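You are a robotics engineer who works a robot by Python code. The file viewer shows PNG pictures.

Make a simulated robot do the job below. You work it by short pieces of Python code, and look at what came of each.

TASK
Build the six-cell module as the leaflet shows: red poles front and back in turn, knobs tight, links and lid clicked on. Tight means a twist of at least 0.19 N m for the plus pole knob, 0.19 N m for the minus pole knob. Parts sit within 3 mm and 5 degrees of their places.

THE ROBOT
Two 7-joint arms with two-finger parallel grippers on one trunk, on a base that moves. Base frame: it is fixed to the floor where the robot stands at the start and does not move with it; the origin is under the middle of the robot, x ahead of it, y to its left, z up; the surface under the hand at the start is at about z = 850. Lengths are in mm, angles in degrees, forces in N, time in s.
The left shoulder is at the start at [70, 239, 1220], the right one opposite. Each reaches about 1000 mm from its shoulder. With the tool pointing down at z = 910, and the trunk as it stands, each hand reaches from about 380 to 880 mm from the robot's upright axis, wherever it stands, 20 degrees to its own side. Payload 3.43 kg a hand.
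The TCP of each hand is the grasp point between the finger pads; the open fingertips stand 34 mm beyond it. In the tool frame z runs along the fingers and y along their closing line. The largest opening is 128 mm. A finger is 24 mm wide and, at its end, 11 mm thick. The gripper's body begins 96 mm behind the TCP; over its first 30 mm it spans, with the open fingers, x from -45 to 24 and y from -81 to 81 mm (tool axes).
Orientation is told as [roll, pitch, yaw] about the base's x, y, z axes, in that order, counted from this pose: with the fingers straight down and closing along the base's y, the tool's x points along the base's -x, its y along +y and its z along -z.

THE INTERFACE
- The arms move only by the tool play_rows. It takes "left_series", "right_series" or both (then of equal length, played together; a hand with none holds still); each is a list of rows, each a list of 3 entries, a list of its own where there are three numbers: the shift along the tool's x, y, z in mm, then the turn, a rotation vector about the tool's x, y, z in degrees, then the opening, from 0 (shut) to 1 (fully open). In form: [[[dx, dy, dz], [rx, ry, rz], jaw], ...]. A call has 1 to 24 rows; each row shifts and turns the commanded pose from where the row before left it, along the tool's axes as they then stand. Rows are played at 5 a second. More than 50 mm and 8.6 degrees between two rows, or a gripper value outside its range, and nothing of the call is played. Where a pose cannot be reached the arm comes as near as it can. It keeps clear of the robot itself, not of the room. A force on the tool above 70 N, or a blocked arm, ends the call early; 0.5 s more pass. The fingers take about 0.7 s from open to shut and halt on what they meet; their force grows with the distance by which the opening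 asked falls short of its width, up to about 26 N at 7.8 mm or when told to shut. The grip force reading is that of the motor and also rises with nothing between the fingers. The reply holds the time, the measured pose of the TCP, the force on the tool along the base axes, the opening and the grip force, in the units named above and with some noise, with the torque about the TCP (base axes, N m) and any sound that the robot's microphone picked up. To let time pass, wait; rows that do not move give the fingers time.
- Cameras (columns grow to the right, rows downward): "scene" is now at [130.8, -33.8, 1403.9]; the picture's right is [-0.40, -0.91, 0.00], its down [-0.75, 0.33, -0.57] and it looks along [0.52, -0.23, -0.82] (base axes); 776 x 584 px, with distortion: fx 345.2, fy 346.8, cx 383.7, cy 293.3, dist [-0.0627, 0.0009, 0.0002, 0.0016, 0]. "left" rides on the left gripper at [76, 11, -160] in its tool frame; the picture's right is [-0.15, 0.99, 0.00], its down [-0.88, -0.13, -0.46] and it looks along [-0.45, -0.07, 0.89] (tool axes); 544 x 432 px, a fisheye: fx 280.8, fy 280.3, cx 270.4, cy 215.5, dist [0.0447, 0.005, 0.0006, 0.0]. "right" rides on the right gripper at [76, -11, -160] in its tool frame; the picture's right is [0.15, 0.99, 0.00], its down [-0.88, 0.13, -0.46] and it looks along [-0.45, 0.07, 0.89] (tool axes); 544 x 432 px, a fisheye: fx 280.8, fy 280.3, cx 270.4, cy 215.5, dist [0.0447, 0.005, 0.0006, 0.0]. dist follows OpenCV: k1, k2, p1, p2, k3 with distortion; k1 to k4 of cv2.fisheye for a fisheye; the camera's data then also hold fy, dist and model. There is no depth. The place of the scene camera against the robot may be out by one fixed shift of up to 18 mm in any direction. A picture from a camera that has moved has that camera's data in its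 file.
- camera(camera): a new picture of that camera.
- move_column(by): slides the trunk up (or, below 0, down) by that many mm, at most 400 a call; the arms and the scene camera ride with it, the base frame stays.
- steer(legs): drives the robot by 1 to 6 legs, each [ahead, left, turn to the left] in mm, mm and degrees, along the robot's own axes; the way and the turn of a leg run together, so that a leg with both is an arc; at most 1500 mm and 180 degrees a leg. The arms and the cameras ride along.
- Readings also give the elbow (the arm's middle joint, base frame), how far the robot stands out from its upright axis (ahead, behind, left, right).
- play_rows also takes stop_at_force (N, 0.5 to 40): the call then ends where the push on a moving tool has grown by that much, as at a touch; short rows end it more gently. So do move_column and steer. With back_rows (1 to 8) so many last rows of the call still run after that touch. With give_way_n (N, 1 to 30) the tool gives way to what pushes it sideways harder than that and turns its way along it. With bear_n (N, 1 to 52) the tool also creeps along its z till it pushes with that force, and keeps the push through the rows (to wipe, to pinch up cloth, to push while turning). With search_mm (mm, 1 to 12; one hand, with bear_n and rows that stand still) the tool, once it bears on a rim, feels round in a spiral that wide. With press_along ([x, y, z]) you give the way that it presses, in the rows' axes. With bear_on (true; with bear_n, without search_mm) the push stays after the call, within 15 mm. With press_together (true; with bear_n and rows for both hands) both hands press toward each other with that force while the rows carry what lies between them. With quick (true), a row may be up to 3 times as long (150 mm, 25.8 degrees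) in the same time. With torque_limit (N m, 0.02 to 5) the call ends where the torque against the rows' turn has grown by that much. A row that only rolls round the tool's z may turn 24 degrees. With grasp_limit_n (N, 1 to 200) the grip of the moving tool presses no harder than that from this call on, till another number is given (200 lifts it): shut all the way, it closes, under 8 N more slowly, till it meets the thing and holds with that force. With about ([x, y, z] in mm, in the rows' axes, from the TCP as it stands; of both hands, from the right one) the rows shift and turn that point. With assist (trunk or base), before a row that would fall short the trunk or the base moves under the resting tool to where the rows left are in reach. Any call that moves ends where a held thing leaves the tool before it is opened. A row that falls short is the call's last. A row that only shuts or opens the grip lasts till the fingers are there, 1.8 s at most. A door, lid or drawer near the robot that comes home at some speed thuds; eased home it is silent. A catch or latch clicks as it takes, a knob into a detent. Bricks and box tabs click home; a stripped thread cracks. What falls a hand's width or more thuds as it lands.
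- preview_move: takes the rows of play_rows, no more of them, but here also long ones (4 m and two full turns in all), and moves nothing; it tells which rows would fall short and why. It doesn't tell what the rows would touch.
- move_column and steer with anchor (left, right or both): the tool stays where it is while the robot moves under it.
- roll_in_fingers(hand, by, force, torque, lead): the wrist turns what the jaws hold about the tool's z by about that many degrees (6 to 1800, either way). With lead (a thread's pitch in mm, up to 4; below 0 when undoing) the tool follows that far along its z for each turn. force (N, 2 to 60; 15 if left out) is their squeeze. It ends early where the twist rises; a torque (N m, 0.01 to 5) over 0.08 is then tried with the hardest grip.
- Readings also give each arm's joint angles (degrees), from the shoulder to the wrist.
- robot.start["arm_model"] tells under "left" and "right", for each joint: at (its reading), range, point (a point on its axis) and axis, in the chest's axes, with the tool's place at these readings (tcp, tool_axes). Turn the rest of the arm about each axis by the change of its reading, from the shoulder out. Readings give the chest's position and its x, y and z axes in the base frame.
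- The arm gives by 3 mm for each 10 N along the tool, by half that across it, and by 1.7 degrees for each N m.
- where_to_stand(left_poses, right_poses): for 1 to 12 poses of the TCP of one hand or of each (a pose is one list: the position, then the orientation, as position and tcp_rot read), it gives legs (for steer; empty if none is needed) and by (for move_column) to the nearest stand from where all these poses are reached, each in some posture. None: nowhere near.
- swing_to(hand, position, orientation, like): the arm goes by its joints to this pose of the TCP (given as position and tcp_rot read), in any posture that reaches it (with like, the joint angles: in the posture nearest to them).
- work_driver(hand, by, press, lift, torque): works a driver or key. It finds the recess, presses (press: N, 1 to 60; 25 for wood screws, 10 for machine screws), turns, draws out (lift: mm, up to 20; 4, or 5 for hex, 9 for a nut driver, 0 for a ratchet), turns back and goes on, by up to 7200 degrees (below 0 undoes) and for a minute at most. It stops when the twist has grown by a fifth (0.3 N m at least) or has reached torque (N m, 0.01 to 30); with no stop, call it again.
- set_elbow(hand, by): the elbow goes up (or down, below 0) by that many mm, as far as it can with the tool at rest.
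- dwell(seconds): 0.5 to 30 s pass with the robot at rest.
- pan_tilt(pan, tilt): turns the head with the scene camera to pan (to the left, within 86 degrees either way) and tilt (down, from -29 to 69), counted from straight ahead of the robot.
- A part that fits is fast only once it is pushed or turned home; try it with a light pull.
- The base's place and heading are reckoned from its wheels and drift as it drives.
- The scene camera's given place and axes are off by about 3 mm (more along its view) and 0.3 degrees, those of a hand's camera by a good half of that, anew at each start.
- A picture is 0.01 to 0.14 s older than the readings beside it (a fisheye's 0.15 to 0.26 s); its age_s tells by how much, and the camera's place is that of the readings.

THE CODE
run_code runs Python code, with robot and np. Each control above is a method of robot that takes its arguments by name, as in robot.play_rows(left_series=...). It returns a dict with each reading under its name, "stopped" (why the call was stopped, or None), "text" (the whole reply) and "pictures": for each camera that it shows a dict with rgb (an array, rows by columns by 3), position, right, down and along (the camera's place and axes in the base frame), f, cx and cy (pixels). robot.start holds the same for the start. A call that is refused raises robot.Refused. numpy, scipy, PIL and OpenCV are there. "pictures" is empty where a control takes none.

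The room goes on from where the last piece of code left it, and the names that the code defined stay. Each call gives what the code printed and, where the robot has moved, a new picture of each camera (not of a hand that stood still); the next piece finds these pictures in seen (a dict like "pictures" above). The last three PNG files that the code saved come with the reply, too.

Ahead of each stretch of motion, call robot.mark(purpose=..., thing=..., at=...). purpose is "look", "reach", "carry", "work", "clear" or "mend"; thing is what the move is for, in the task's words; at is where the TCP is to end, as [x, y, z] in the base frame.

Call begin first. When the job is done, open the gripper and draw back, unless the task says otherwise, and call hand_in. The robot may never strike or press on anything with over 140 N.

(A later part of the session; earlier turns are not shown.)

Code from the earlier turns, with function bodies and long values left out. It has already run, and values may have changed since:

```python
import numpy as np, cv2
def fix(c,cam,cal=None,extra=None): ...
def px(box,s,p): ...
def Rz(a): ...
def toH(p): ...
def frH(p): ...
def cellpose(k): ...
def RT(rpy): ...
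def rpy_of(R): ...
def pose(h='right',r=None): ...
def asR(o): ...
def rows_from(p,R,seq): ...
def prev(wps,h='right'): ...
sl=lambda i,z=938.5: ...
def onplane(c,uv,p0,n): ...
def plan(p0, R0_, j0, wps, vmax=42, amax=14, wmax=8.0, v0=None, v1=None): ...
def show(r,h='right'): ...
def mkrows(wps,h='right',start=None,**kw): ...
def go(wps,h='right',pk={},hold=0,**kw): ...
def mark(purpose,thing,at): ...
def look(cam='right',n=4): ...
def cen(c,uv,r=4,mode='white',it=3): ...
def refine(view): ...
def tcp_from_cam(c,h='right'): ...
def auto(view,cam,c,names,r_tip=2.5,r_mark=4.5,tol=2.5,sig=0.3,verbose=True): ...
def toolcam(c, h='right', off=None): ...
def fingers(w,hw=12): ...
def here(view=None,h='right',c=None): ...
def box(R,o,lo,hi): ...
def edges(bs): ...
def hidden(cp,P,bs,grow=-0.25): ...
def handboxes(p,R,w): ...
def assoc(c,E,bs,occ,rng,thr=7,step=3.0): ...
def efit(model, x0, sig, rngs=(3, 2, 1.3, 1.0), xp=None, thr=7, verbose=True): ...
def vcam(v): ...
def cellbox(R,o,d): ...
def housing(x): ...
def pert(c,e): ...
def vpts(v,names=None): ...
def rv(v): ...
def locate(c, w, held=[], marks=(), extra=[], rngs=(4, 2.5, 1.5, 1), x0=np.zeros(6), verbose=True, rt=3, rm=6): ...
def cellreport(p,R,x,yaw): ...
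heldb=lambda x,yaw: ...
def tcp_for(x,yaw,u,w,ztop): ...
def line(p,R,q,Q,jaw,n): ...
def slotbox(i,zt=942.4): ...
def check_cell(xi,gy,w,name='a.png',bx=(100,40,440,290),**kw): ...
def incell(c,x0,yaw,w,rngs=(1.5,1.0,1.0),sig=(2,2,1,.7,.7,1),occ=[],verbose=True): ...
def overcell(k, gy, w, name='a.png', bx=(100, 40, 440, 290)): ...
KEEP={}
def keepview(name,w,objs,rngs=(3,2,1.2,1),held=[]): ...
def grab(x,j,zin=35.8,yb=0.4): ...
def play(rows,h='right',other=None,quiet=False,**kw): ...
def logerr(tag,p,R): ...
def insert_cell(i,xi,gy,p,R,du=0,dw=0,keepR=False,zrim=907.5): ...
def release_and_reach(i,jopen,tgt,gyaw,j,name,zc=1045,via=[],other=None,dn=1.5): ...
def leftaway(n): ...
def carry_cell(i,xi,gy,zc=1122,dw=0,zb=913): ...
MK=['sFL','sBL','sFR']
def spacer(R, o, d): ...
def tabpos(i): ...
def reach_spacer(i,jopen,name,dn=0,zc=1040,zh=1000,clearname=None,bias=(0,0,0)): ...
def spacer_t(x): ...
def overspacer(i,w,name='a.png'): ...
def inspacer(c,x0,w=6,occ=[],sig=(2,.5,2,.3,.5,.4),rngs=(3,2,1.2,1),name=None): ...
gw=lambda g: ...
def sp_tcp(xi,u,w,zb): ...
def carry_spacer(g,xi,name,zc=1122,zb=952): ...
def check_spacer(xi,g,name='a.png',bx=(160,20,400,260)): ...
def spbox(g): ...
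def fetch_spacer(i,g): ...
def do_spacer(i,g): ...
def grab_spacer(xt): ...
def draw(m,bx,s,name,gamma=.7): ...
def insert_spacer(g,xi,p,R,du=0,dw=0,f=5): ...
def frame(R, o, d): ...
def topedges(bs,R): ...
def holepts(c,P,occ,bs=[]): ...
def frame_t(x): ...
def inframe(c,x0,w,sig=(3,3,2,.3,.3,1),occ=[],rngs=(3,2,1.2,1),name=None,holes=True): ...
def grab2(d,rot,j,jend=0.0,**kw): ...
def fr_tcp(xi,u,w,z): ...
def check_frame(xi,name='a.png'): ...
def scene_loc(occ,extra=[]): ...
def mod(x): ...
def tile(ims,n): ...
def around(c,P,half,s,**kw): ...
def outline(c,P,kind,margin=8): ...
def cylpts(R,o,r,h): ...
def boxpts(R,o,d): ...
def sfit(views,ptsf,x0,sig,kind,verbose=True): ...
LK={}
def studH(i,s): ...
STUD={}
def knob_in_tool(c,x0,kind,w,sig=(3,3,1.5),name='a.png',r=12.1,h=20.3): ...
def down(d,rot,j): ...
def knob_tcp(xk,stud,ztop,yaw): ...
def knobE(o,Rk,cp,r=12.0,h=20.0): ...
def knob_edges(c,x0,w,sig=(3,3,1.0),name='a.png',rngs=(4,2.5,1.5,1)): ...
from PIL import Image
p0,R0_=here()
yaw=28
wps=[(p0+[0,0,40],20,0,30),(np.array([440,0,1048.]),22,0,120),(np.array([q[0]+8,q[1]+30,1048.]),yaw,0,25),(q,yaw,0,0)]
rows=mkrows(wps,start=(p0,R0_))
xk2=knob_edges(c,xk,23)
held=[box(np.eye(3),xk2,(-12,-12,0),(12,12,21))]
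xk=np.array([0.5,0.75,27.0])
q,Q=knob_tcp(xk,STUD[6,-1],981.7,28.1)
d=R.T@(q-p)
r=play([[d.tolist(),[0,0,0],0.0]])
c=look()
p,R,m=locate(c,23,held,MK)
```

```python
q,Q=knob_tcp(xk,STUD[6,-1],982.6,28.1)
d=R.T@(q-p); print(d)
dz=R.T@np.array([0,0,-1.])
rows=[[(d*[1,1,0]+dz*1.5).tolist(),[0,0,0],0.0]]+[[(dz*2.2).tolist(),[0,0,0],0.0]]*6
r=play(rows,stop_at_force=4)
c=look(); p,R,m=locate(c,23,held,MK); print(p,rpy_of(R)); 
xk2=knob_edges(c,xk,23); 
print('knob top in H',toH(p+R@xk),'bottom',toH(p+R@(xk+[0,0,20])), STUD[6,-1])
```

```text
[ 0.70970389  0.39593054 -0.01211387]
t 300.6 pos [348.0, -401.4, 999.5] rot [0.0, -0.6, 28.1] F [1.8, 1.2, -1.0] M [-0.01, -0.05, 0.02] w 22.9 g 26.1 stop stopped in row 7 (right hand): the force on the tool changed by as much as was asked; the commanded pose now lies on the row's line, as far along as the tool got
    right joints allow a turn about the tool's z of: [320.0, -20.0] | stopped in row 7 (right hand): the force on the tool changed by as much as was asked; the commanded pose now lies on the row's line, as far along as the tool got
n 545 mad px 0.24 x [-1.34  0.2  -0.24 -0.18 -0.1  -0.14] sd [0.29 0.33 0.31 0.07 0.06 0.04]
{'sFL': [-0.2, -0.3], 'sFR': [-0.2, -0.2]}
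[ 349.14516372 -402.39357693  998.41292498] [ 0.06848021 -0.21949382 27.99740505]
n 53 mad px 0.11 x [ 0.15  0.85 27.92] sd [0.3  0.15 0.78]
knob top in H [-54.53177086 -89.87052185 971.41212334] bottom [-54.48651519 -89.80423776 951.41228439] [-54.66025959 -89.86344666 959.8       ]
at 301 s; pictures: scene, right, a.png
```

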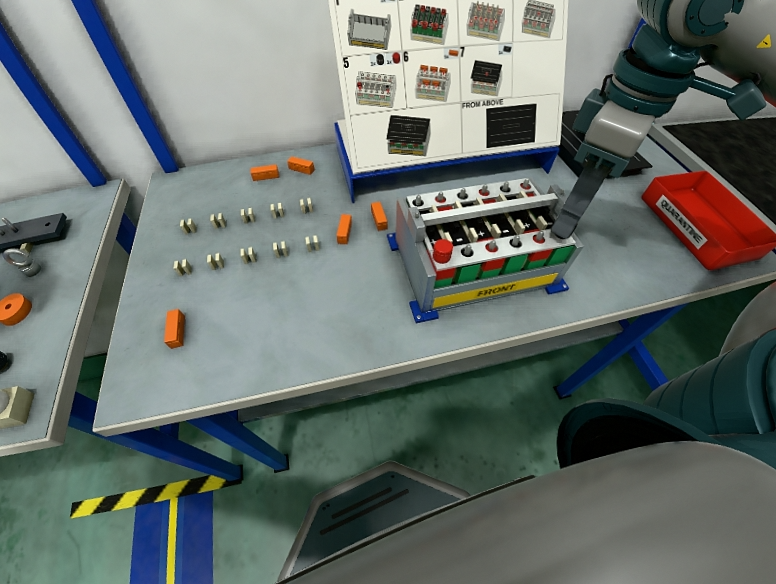

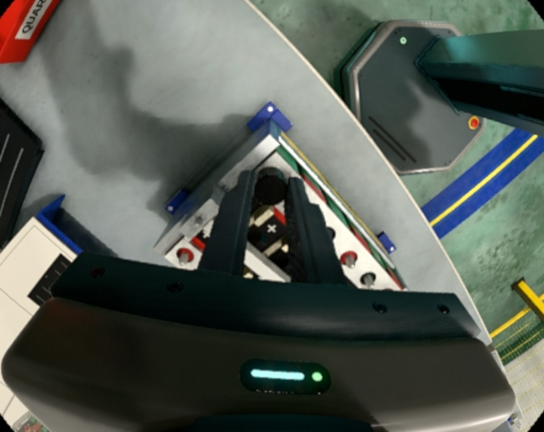

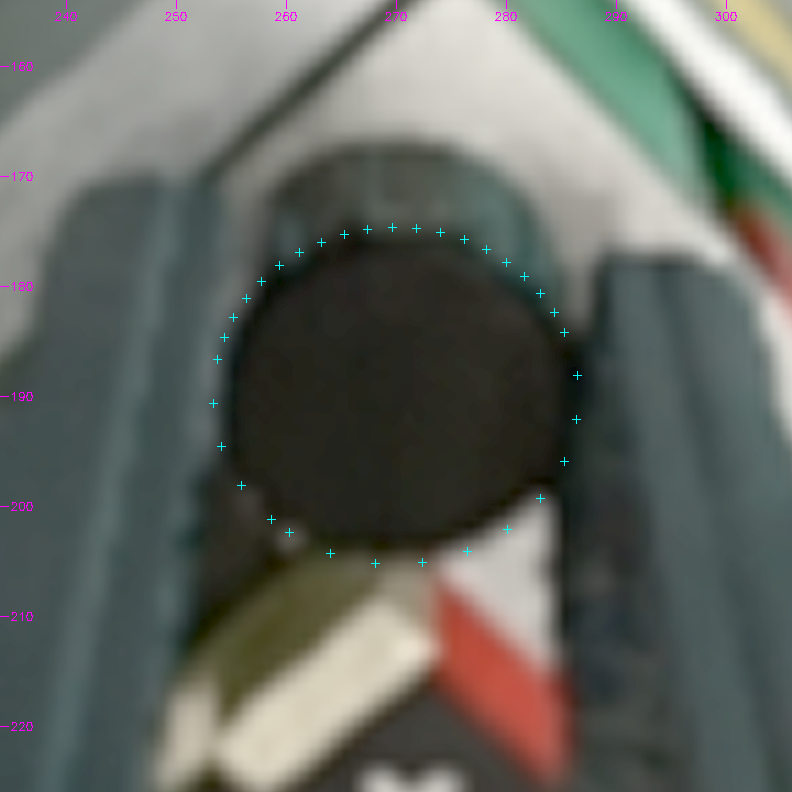

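```python
mark('work','black knob',[348,-402,996])
rows=[[[0,0,0],[0,0,a],0.0] for a in [8,16]+[24]*11+[16,8]]
print(sum(x[1][2] for x in rows))
print(robot.preview_move(right_series=rows)['text'][:400])
r=play(rows,bear_n=4,torque_limit=0.12)
print(r['text'][:1500])
c=look(); p,R,m=locate(c,23,held,MK); print(p,rpy_of(R)); 
xk2=knob_edges(c,xk,23); 
print('knob top in H',toH(p+R@xk),toH(p+R@xk2), STUD[6,-1])
```

```text
312
every row is in reach
t 305.2 pos [347.5, -399.8, 997.5] rot [-0.1, -0.7, 76.4] F [0.2, 5.0, 2.9] M [0.07, -0.01, 0.03] w 22.9 g 25.9 stop None
    right joints allow a turn about the tool's z of: [10.0, -330.0]
time: 305.2
left_position: [561.2, 467.4, 1076.9]
left_tcp_rot: [0.0, 0.1, 0.0]
left_wrist_force: [0.5, -0.4, 0.3]
left_moment: [0.0, 0.01, 0.0]
left_width: 127.8
left_grip_force: 0.1
left_joint angles: [112.4, 63.4, -90.0, 93.7, 101.7, -109.2, 32.2]
left_elbow: [273.9, 609.6, 1200.1]
right_position: [347.5, -399.8, 997.5]
right_tcp_rot: [-0.1, -0.7, 76.4]
right_wrist_force: [0.2, 5.0, 2.9]
right_moment: [0.07, -0.01, 0.03]
right_width: 22.9
right_grip_force: 25.9
right_joint angles: [88.1, 82.7, -62.2, 138.8, -70.1, 106.1, 162.7]
right_elbow: [155.7, -660.9, 1124.0]
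right joints allow a turn about the tool's z of: [10.0, -330.0]
trunk travel left (down, up): [-594.0, 346.0]
robot x, y, heading: [-3.0, 2.1, -0.0]
stands out: [617.0, 299.0, 680.0, 735.0]
chest position: [2.8, 0.8, 1115.3]
chest axes: [[1.0, 0.0001, -0.0026], [-0.0001, 1.0, -0.0008], [0.0026, 0.0008, 1.0]]
head pan, tilt: [-23.8, 55.3]
n 411 mad px 0.21 x [-0.09 -0.39 -1.29 -0.04 -0.11  0.19] sd [0.29 0.3  0.25 0.08 0.07 0.05]
{'sFR': [-0.0, -0.4]}
[ 348.52534025 -401.63984798  996.88630637] [-0.12193634 -0.55877326 76.58686803]
n 55 mad px 0.14 x [ 0.13  0.72 26.97] sd [0.3  0.14 0.75]
knob top in H [-55.18476517 -89.80720361 969.88117928] [-55.13146033 -89.44147645 969.91395159] [-54.66025959 -89.86344666 959.8       ]
at 305 s; pictures: scene, right, a.png
```

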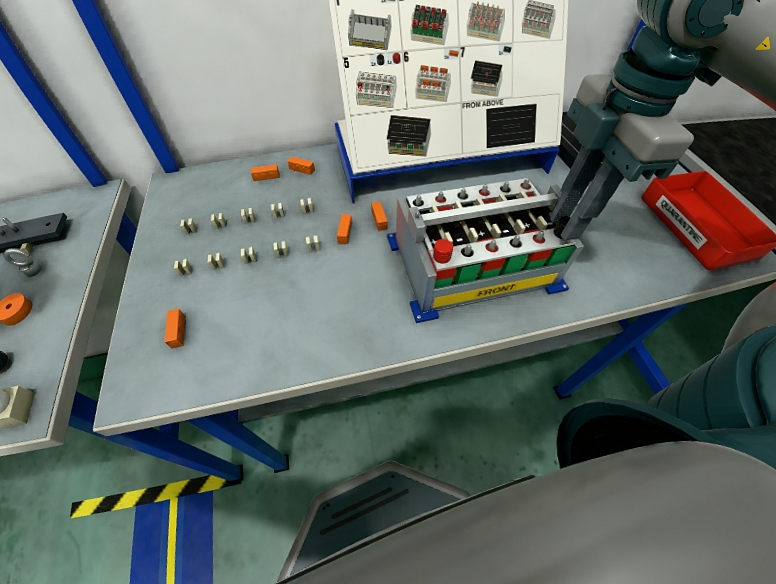

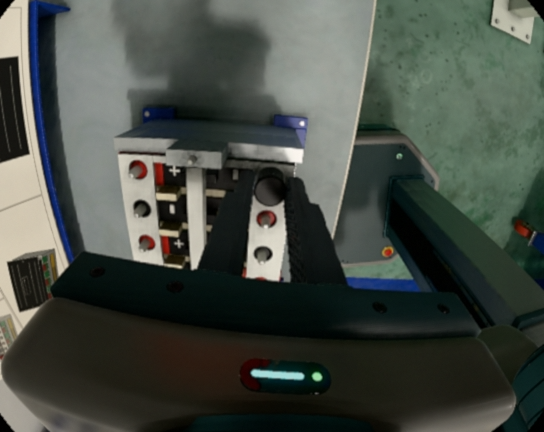

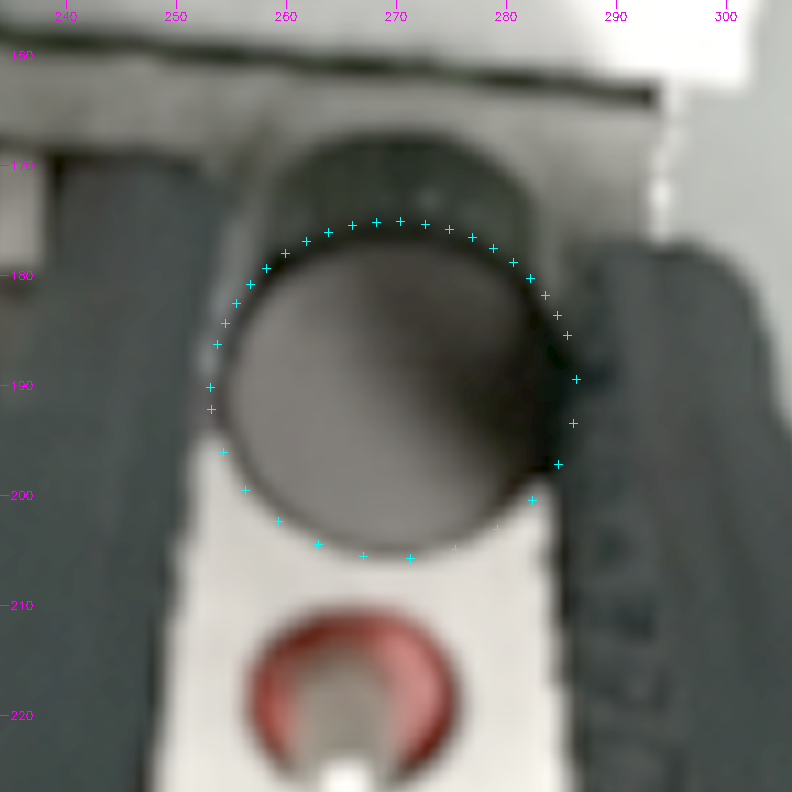

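```python
def back(angles,shift=(0,0,0),j=0.245):
    p,R=pose(); d=R.T@np.array(shift,float)
    rows=[[d.tolist(),[0,0,0],j]]+[[[0,0,0],[0,0,-a],j] for a in angles]+[[[0,0,0],[0,0,0],0.0]]
    return play(rows)
r=back([12]+[24]*12+[12],shift=(0,0.4,0))
c=look(); p,R,m=locate(c,23,held,MK); print(p,rpy_of(R)); 
xk2=knob_edges(c,xk,23); 
print('knob top in H',toH(p+R@xk),toH(p+R@xk2), STUD[6,-1])
```

```text
t 310.6 pos [348.7, -401.6, 996.8] rot [0.2, -0.4, 28.3] F [1.0, -1.2, -0.2] M [-0.02, 0.01, -0.03] w 22.7 g 25.7 stop None
    right joints allow a turn about the tool's z of: [320.0, -20.0]
n 575 mad px 0.25 x [-0.76 -1.35  0.31 -0.17 -0.12 -0.13] sd [0.29 0.33 0.31 0.08 0.07 0.04]
{'sFL': [-0.4, -0.6], 'sFR': [-0.3, -0.2]}
[ 348.42795824 -402.9794565   995.58237148] [ 0.34493998 -0.16005208 28.19393739]
n 55 mad px 0.09 x [-1.07  0.9  27.17] sd [0.3  0.16 0.77]
knob top in H [-55.23637247 -90.49405372 968.58608461] [-54.10069789 -89.39285551 968.42421069] [-54.66025959 -89.86344666 959.8       ]
at 311 s; pictures: scene, right, a.png
```

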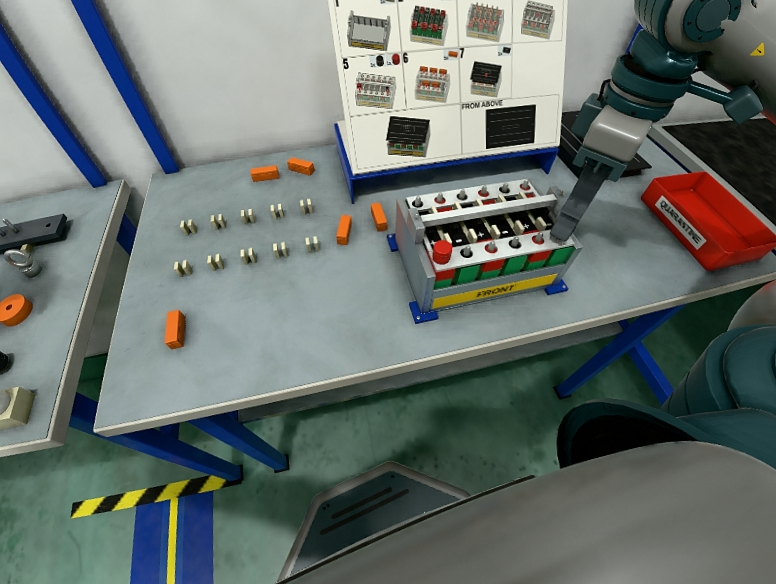

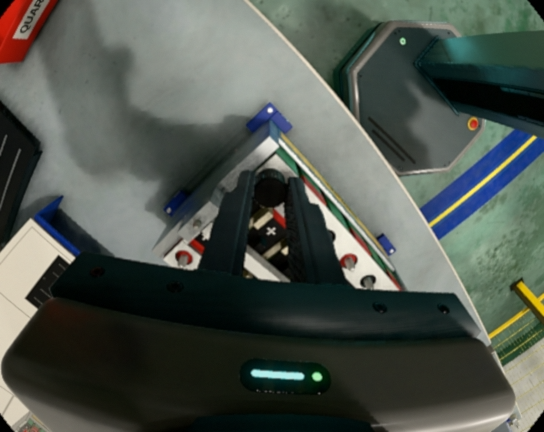

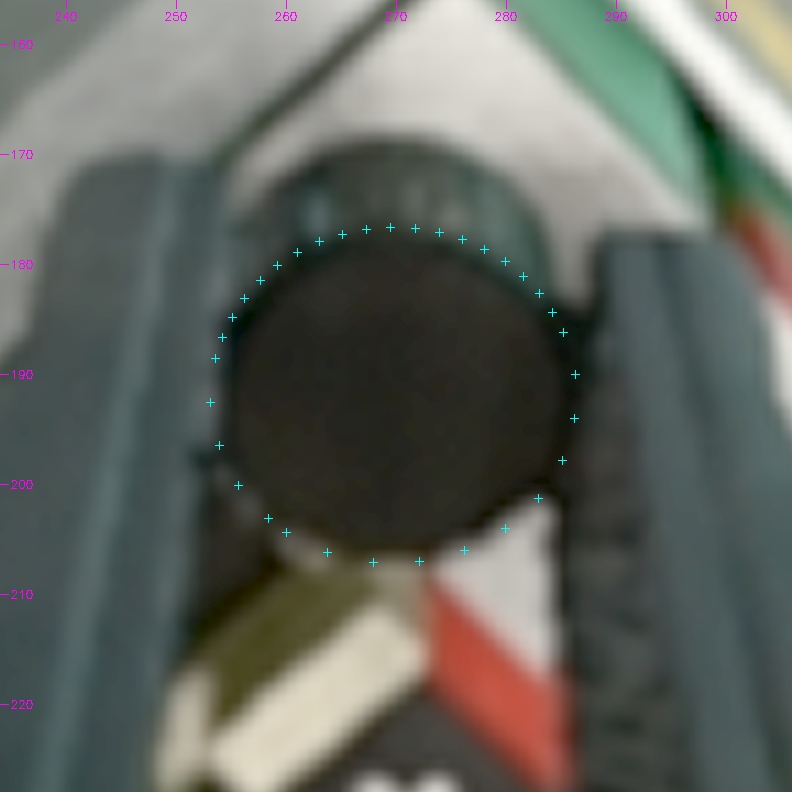

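```python
rows=[[[0,0,0],[0,0,a],0.0] for a in [8,16]+[24]*11+[16,8]]
try:
    r=play(rows,bear_n=2,torque_limit=0.12,about=[-0.8,0,0])
except robot.Refused as e:
    print('refused',e)
    r=play(rows,bear_n=2,torque_limit=0.12)
c=look(); p,R,m=locate(c,23,held,MK); print(p,rpy_of(R)); 
xk2=knob_edges(c,xk,23); 
print('knob top in H',toH(p+R@xk2), STUD[6,-1])
```

```text
t 315.2 pos [347.1, -400.4, 995.2] rot [0.0, -0.2, 76.6] F [-1.2, 0.1, 2.5] M [0.11, 0.17, 0.03] w 22.6 g 25.7 stop None
    right joints allow a turn about the tool's z of: [10.0, -330.0]
n 409 mad px 0.24 x [-0.37 -1.01 -0.79 -0.07 -0.24  0.3 ] sd [0.29 0.3  0.25 0.08 0.07 0.05]
{'sFR': [0.1, -0.6]}
[ 348.42342036 -402.22208166  994.01261953] [-0.0080645  -0.13155596 76.86219213]
n 50 mad px 0.17 x [-0.95  0.69 26.08] sd [0.32 0.14 0.75]
knob top in H [-55.11499863 -89.15876391 967.93798037] [-54.66025959 -89.86344666 959.8       ]
at 315 s; pictures: scene, right, a.png
```

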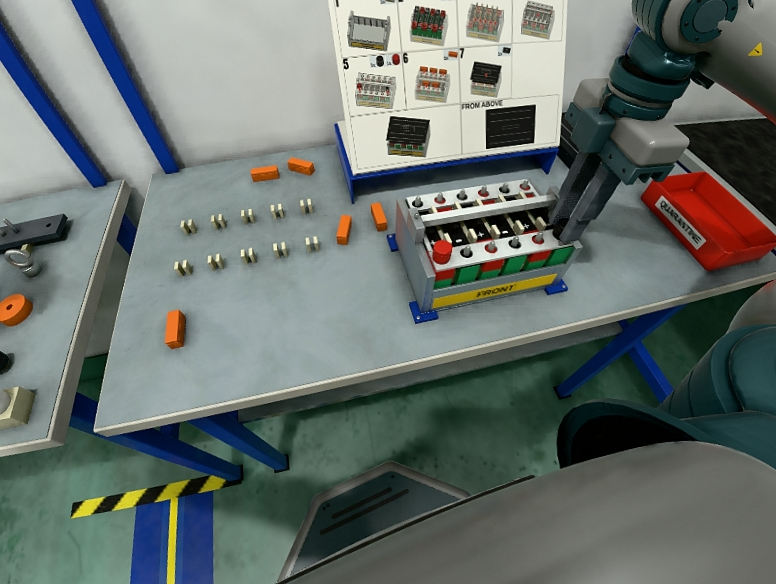

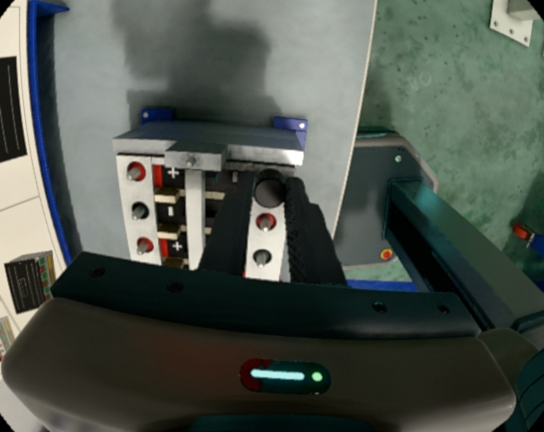

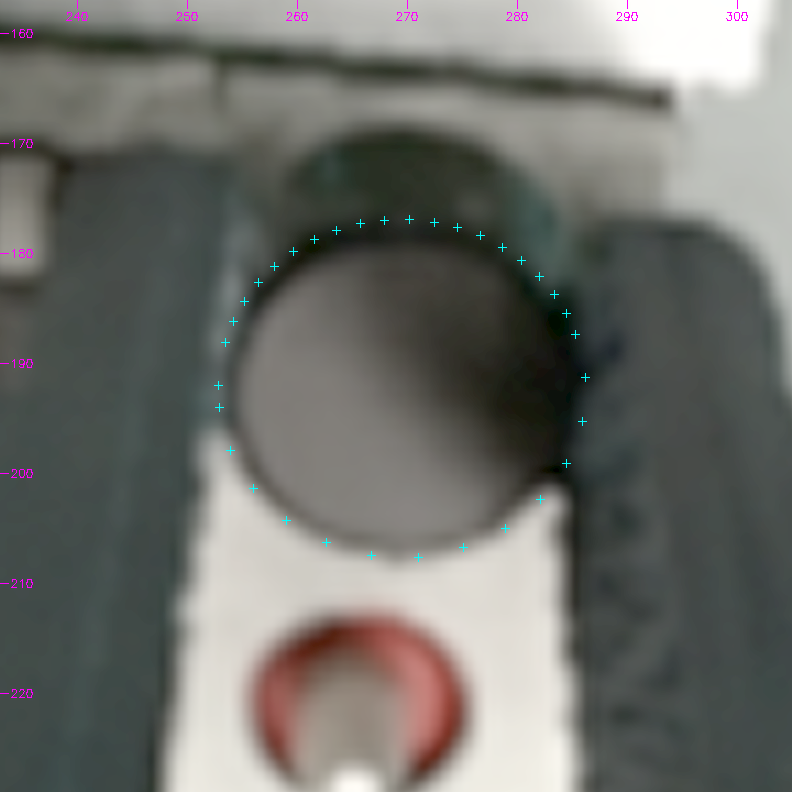

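```python
sh=R@np.array([-0.8,0,0])+[0,0,1.0]
r=back([12]+[24]*12+[12],shift=sh)
c=look(); p,R,m=locate(c,23,held,MK); print(p,rpy_of(R)); 
xk2=knob_edges(c,xk,23); 
print('knob top in H',toH(p+R@xk2), STUD[6,-1])
```

```text
t 319.1 pos [349.0, -399.8, 995.5] rot [0.2, -0.6, 28.4] F [-0.1, -1.4, -0.5] M [0.02, 0.06, -0.02] w 22.9 g 25.8 stop None
    right joints allow a turn about the tool's z of: [320.0, -20.0]
n 549 mad px 0.25 x [-1.19 -0.3  -0.15 -0.19 -0.15 -0.11] sd [0.29 0.33 0.31 0.08 0.06 0.04]
{'sFL': [-0.3, -0.5], 'sFR': [-0.1, -0.3]}
[ 348.71186968 -402.65974194  994.52685881] [ 0.2449224  -0.2903028  28.19777203]
n 50 mad px 0.06 x [-0.62  0.86 27.03] sd [0.3  0.16 0.79]
knob top in H [-54.13100493 -89.3439949  967.5017172 ] [-54.66025959 -89.86344666 959.8       ]
at 319 s; pictures: scene, right, a.png
```

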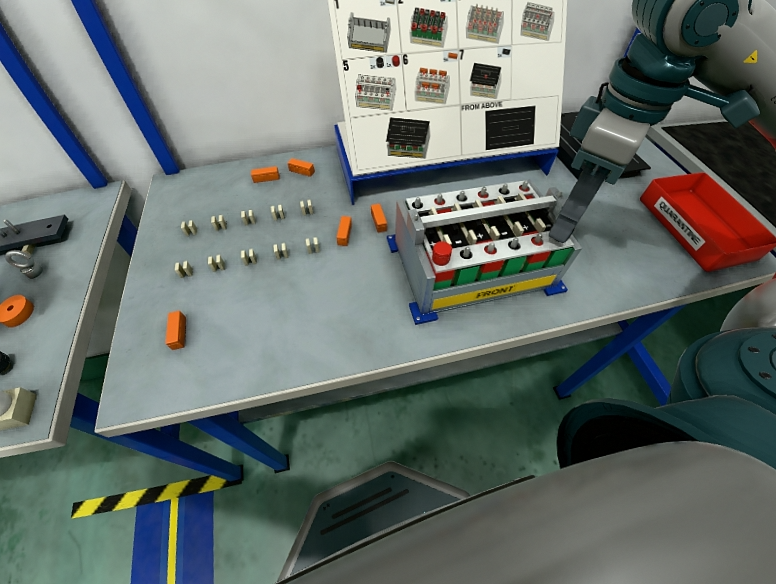

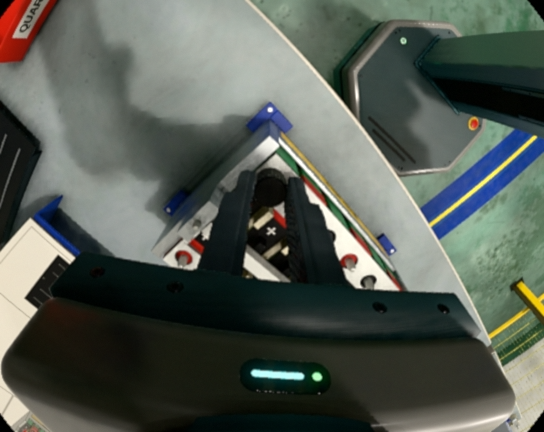

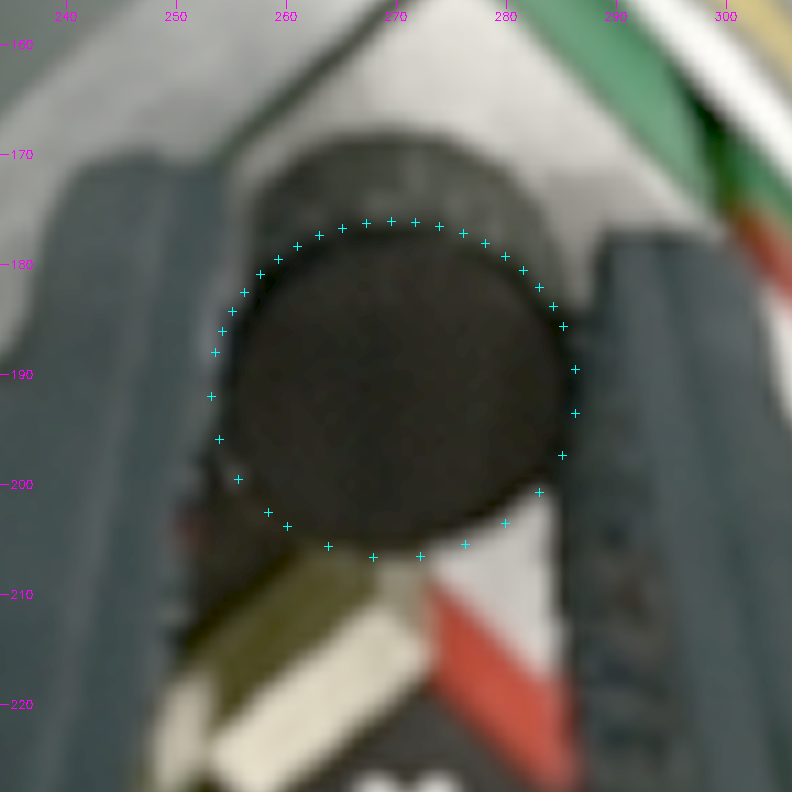

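```python
rows=[[[0,0,0],[0,0,a],0.0] for a in [8]+[13]*23]
r=play(rows,bear_n=2,torque_limit=0.12,about=[-0.4,0,0])
c=look(); p,R,m=locate(c,23,held,MK); print(p,rpy_of(R)); 
xk2=knob_edges(c,xk,23); 
print('knob top in H',toH(p+R@xk2), STUD[6,-1])
```

```text
t 324.6 pos [348.4, -398.3, 994.7] rot [0.0, -0.2, 81.2] F [-4.6, 0.5, 0.6] M [0.09, 0.21, 0.04] w 23.0 g 26.5 stop None
    right joints allow a turn about the tool's z of: [10.0, -330.0]
n 470 mad px 0.24 x [-0.04 -0.96 -0.02 -0.09 -0.14  0.16] sd [0.27 0.28 0.21 0.07 0.07 0.04]
{'sFR': [0.1, -0.3]}
[ 348.57410307 -401.73400086  993.14214105] [ 0.01295613 -0.0479392  81.42388873]
n 58 mad px 0.12 x [-0.43  0.73 25.92] sd [0.31 0.14 0.75]
knob top in H [-55.16885148 -89.26423016 967.22543687] [-54.66025959 -89.86344666 959.8       ]
at 325 s; pictures: scene, right, a.png
```

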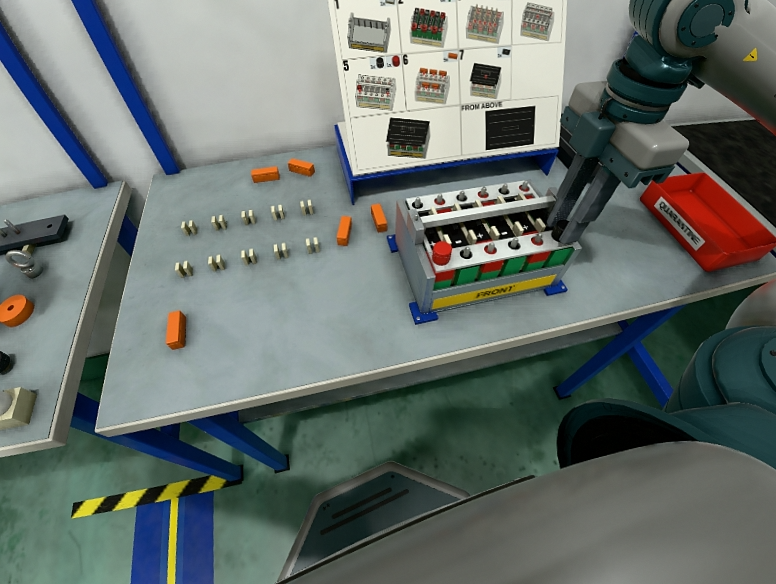

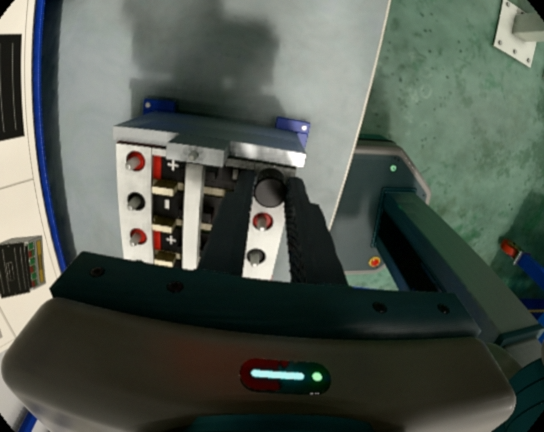

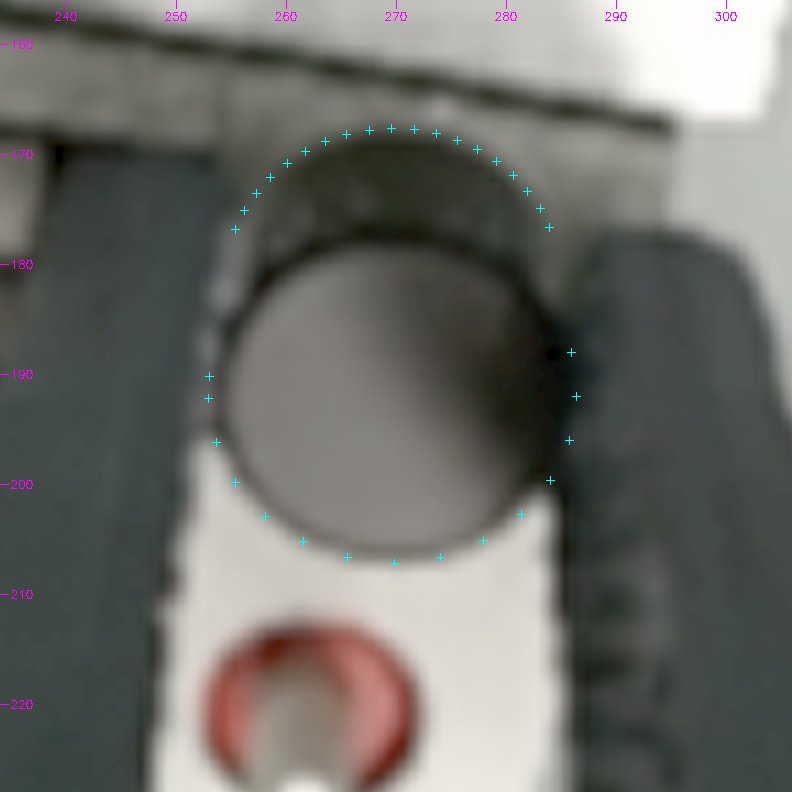

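```python
r=back([12]+[24]*12+[7],shift=np.array([-0.5,0,1.0]))
c=look(); p,R,m=locate(c,23,held,MK,verbose=False); print(p,rpy_of(R)); 
xk2=knob_edges(c,xk,23); print('knob top in H',toH(p+R@xk2))
rows=[[[0,0,0],[0,0,a],0.0] for a in [8]+[13]*23]
r=play(rows,torque_limit=0.14,about=[float(np.clip(xk2[0]-0.1+0.38*(xk2[2]-26.5),-1,1)),0,0])
c=look(); p,R,m=locate(c,23,held,MK,verbose=False); print(p,rpy_of(R)); 
xk2=knob_edges(c,xk,23); 
print('knob top in H',toH(p+R@xk2), STUD[6,-1])
```

```text
t 328.4 pos [348.7, -400.9, 996.1] rot [0.2, -0.5, 28.1] F [1.0, -1.5, 0.9] M [0.04, 0.07, 0.04] w 22.6 g 25.7 stop None
    right joints allow a turn about the tool's z of: [320.0, -20.0]
[ 348.69960526 -402.7196688   994.63843425] [ 0.29211716 -0.23190343 28.09719674]
n 48 mad px 0.1 x [-0.36  0.81 27.43] sd [0.3  0.16 0.8 ]
knob top in H [-54.33753221 -89.59639042 967.21021032]
t 331.8 pos [348.7, -400.4, 995.0] rot [0.0, 0.3, -137.2] F [0.9, -0.6, -0.5] M [0.02, 0.06, -0.17] w 22.4 g 26.0 stop stopped in row 15 (right hand): the torque grew by the amount asked; the commanded pose is now the measured one
    right joints allow a turn about the tool's z of: [150.0, -190.0] | stopped in row 15 (right hand): the torque grew by the amount asked; the commanded pose is now the measured one
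[ 348.35634252 -399.99247033  995.57999494] [  -0.05141483    0.50900507 -137.39091774]
n 51 mad px 0.08 x [-2.65  0.69 27.19] sd [0.32 0.16 0.75]
knob top in H [-55.85980823 -90.345894   968.36607279] [-54.66025959 -89.86344666 959.8       ]
at 332 s; pictures: scene, right, a.png
```

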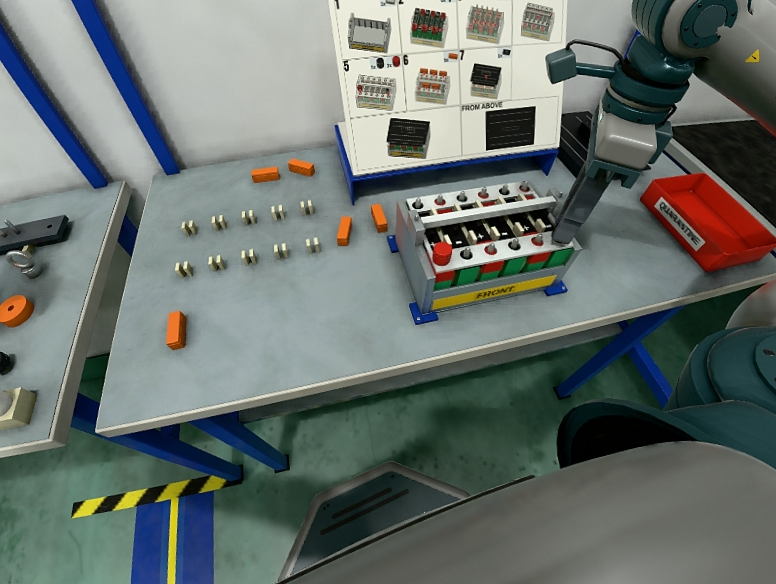

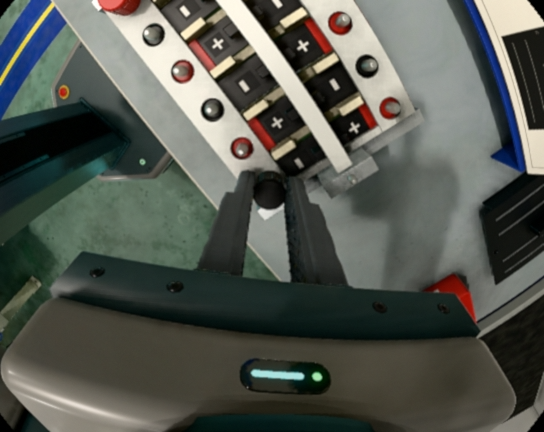

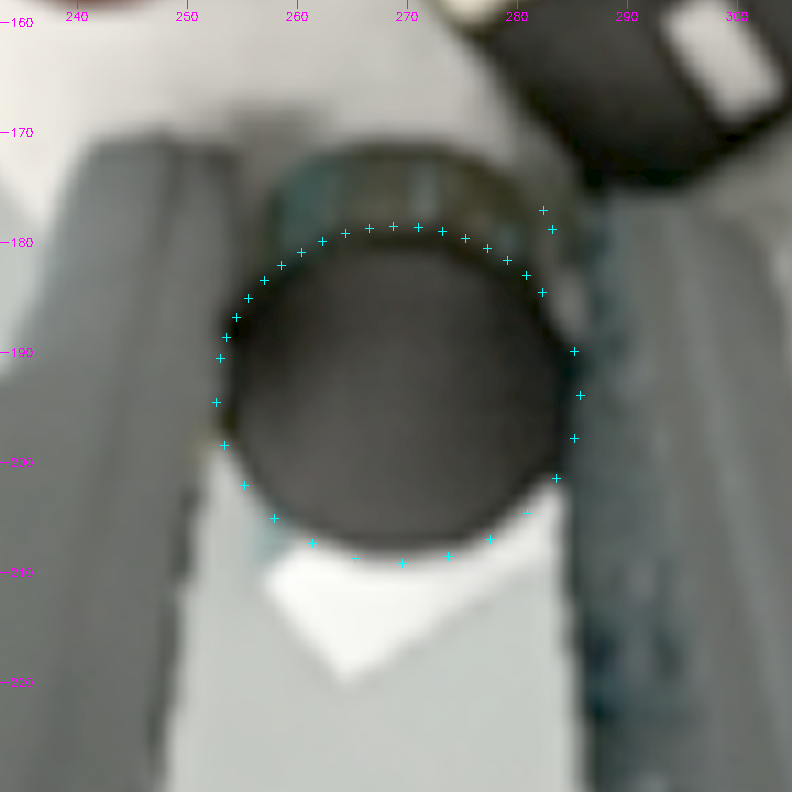

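```python
rows=[[[0,0,0],[0,0,2.0],0.0]]*4+[[[0,0,0],[0,0,0],0.0]]*2
r=play(rows,torque_limit=0.55,about=[-2.5,0,0])
```

```text
t 333.9 pos [348.4, -400.8, 995.0] rot [-0.1, 0.3, -143.6] F [0.1, -0.6, 0.5] M [-0.17, -0.02, 0.19] w 22.3 g 26.1 stop None
    right joints allow a turn about the tool's z of: [140.0, -190.0]
at 334 s; pictures: scene, right
```

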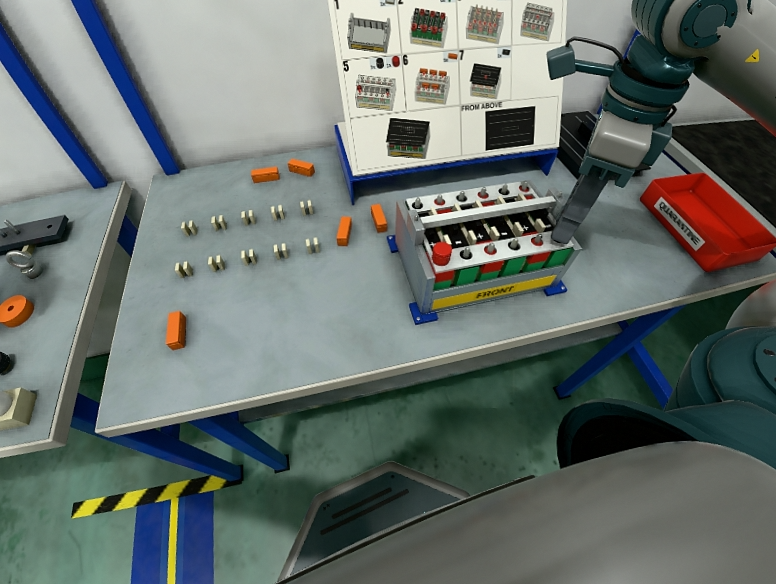

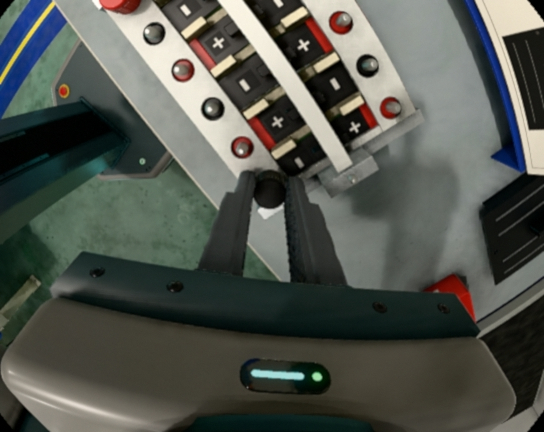

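```python
c1=c
c=look(); p,R,m=locate(c,23,held,MK); print(p,rpy_of(R)); 
print(r['text'])
im=np.concatenate([c1['rgb'][:300,100:450],c['rgb'][:300,100:450]],1)
Image.fromarray(im).resize((1400,600),Image.BICUBIC).save('a.png')
draw(m,(100,0,450,300),3,'b.png')
```

```text
n 1055 mad px 0.21 x [ 0.91  0.03  0.81 -0.21  0.06  0.03] sd [0.21 0.26 0.15 0.08 0.05 0.03]
[ 348.56565813 -401.60680905  992.81617444] [  -0.27432111    0.47225511 -143.66581131]
time: 333.9
left_position: [562.1, 467.4, 1078.3]
left_tcp_rot: [0.0, 0.1, 0.0]
left_wrist_force: [-0.1, 0.3, -0.3]
left_mean force: [-0.01, 0.17, -0.07]
left_moment: [-0.01, 0.0, -0.01]
left_width: 127.8
left_grip_force: 0.1
left_joint angles: [111.7, 63.7, -89.7, 94.1, 101.4, -108.9, 32.3]
left_elbow: [274.0, 607.5, 1201.9]
right_position: [348.4, -400.8, 995.0]
right_tcp_rot: [-0.1, 0.3, -143.6]
right_wrist_force: [0.1, -0.6, 0.5]
right_mean force: [-0.15, -1.36, 0.03]
right_moment: [-0.17, -0.02, 0.19]
right_width: 22.3
right_grip_force: 26.1
right_joint angles: [67.5, 80.6, -40.6, 139.4, -71.3, 109.7, 24.2]
right_elbow: [164.4, -657.6, 1108.6]
right joints allow a turn about the tool's z of: [140.0, -190.0]
trunk travel left (down, up): [-599.0, 341.0]
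robot x, y, heading: [-3.1, 2.1, -0.0]
stands out: [617.0, 299.0, 680.0, 737.0]
chest position: [3.4, 0.1, 1119.0]
chest axes: [[1.0, 0.0, -0.0028], [0.0, 1.0, 0.0002], [0.0028, -0.0002, 1.0]]
head pan, tilt: [-23.8, 55.3]
at 334 s; pictures: a.png, b.png
```

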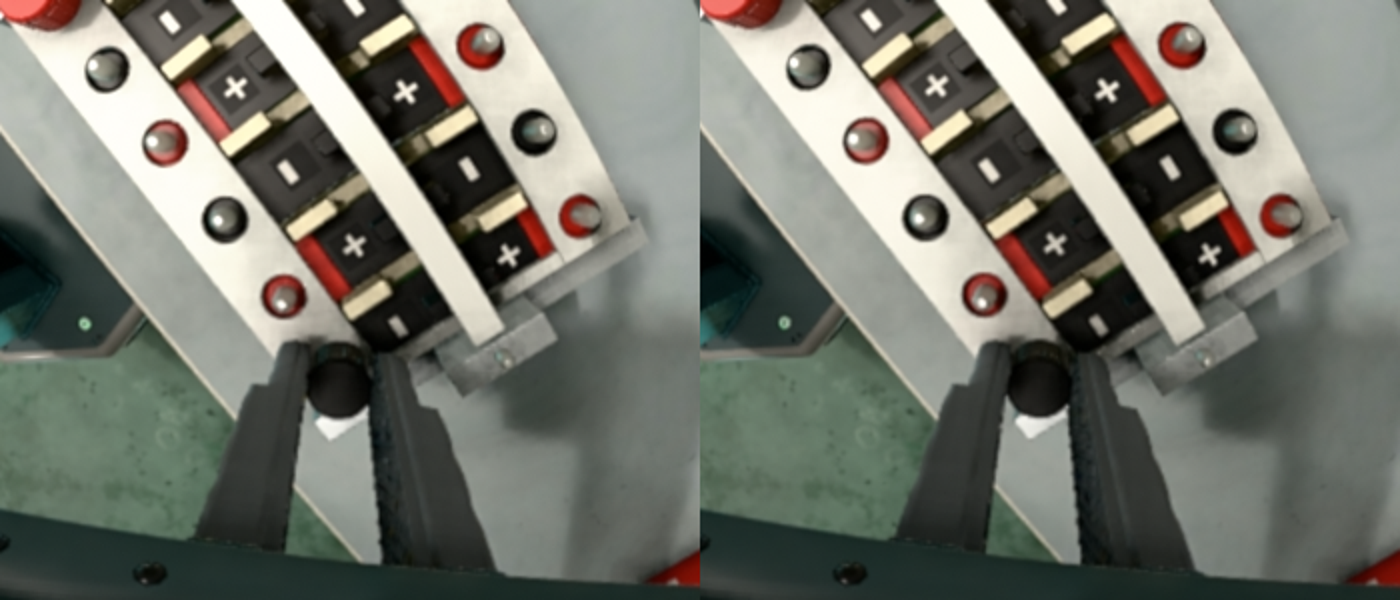

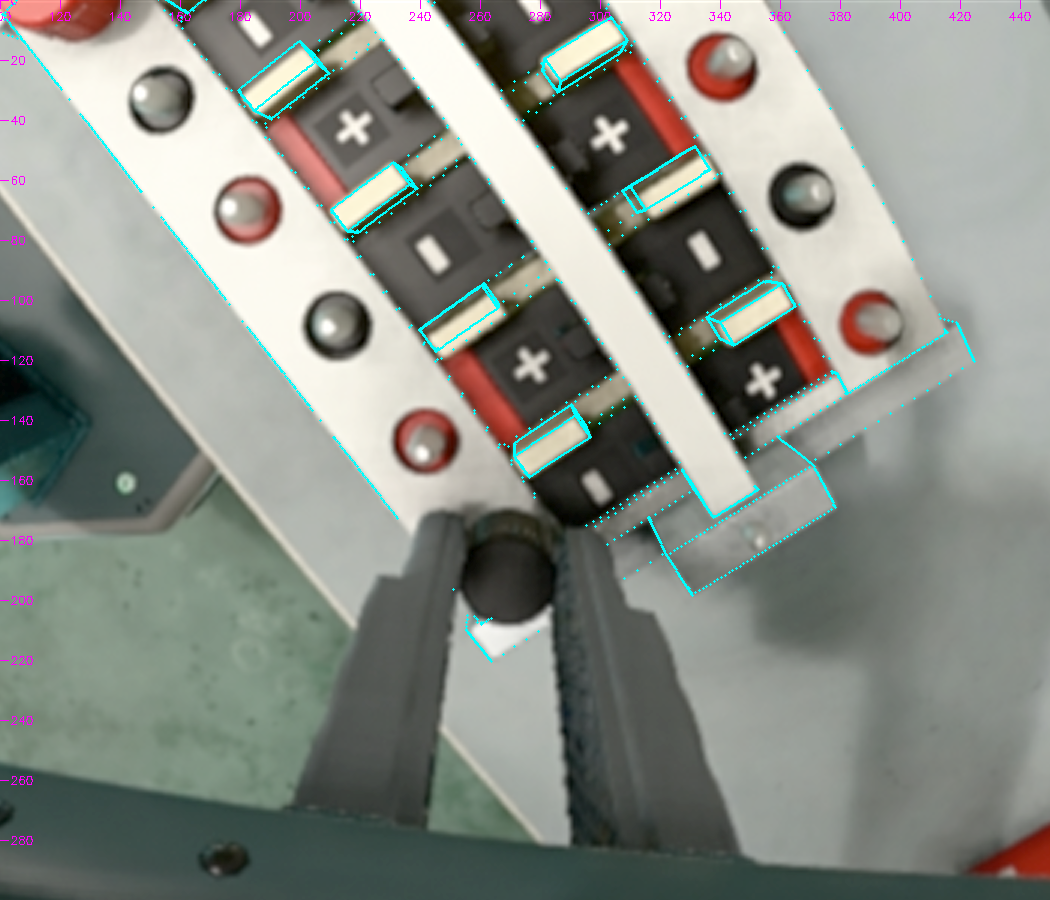

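```python
rows=[[[0,0,0],[0,0,2.5],0.0]]*4+[[[0,0,0],[0,0,0],0.0]]*2
r=play(rows,torque_limit=0.25,about=[-2.3,0,0])
```

```text
t 335.2 pos [348.2, -400.9, 995.0] rot [-0.1, 0.2, -153.3] F [0.8, 0.2, 0.8] M [-0.02, -0.07, 0.28] w 22.9 g 26.4 stop None
    right joints allow a turn about the tool's z of: [130.0, -200.0]
at 335 s; pictures: scene, right
```

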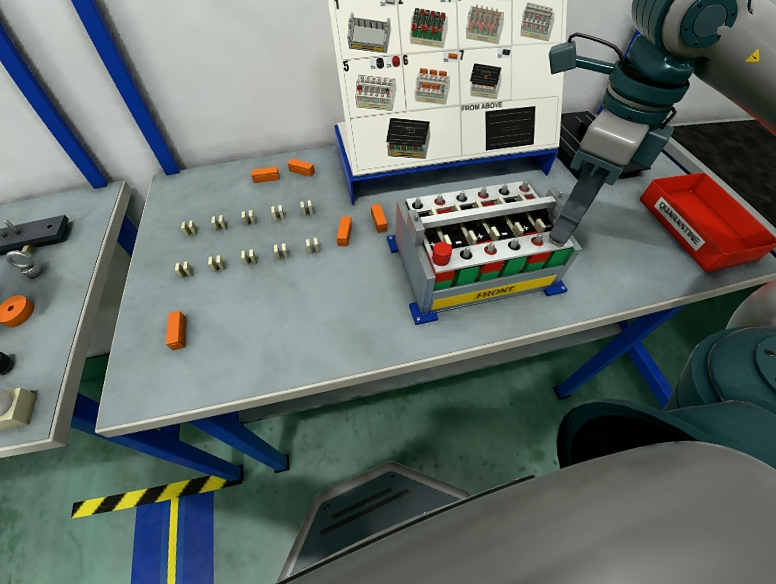

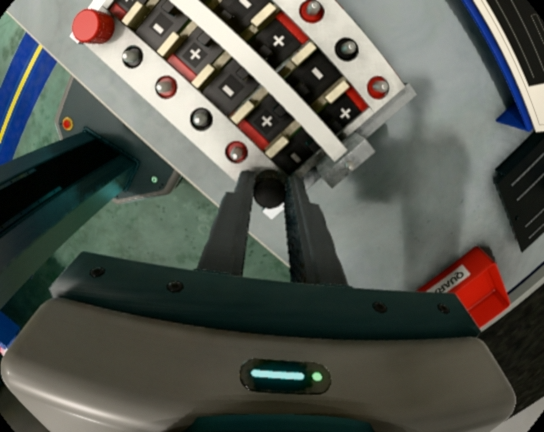

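```python
am=robot.start['arm_model']['right']
print(am)
print(LK)
c=look(); p,R,m=locate(c,23,held,MK); print(p,rpy_of(R)); KEEP['blackdone']=m['c']
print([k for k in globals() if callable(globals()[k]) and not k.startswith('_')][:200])
print(list(KEEP.keys()))
```

```text
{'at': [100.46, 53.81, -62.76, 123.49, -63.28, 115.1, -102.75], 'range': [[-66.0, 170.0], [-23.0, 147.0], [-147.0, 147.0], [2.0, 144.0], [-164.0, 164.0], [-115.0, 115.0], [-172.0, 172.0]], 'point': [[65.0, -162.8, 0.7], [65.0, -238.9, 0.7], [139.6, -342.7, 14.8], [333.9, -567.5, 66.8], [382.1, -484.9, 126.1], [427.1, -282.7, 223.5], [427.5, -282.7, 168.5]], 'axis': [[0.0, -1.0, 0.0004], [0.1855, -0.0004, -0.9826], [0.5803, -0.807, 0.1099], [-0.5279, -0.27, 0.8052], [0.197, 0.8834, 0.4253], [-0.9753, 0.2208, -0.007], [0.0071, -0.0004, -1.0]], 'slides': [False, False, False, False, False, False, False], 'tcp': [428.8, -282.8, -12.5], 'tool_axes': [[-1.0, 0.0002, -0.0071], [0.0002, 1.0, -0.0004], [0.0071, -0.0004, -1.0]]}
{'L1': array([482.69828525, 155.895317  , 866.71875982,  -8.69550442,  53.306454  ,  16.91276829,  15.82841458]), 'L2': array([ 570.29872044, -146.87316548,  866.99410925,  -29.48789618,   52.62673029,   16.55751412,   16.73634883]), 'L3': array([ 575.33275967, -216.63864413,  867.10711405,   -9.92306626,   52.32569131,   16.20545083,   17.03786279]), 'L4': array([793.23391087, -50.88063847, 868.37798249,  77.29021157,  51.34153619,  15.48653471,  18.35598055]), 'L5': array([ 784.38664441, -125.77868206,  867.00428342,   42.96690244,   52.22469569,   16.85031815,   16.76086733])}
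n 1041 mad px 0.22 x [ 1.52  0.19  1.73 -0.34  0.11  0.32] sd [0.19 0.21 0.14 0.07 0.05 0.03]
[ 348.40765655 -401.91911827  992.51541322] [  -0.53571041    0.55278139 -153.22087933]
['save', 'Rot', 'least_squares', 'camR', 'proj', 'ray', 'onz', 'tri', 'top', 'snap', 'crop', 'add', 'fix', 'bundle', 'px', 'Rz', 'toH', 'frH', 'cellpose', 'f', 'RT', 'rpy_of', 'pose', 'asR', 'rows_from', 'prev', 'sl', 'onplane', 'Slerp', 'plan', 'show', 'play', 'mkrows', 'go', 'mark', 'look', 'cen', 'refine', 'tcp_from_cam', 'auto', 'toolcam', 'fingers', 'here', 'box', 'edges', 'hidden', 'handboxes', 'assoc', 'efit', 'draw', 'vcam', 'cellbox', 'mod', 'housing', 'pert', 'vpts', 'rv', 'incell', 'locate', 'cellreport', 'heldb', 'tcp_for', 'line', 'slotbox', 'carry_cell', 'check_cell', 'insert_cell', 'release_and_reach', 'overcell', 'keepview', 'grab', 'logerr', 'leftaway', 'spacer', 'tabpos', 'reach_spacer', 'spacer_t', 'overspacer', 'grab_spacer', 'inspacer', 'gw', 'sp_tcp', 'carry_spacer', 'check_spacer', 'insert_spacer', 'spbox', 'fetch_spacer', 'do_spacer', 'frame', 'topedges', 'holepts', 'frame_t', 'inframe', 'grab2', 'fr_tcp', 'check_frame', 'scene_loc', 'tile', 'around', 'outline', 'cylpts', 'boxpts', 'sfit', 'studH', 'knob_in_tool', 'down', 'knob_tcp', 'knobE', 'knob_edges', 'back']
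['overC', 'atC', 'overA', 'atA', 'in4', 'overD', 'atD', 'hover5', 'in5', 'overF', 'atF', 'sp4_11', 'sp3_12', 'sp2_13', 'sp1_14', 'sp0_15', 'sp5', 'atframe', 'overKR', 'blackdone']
at 335 s; pictures: none, as the robot has not moved
```

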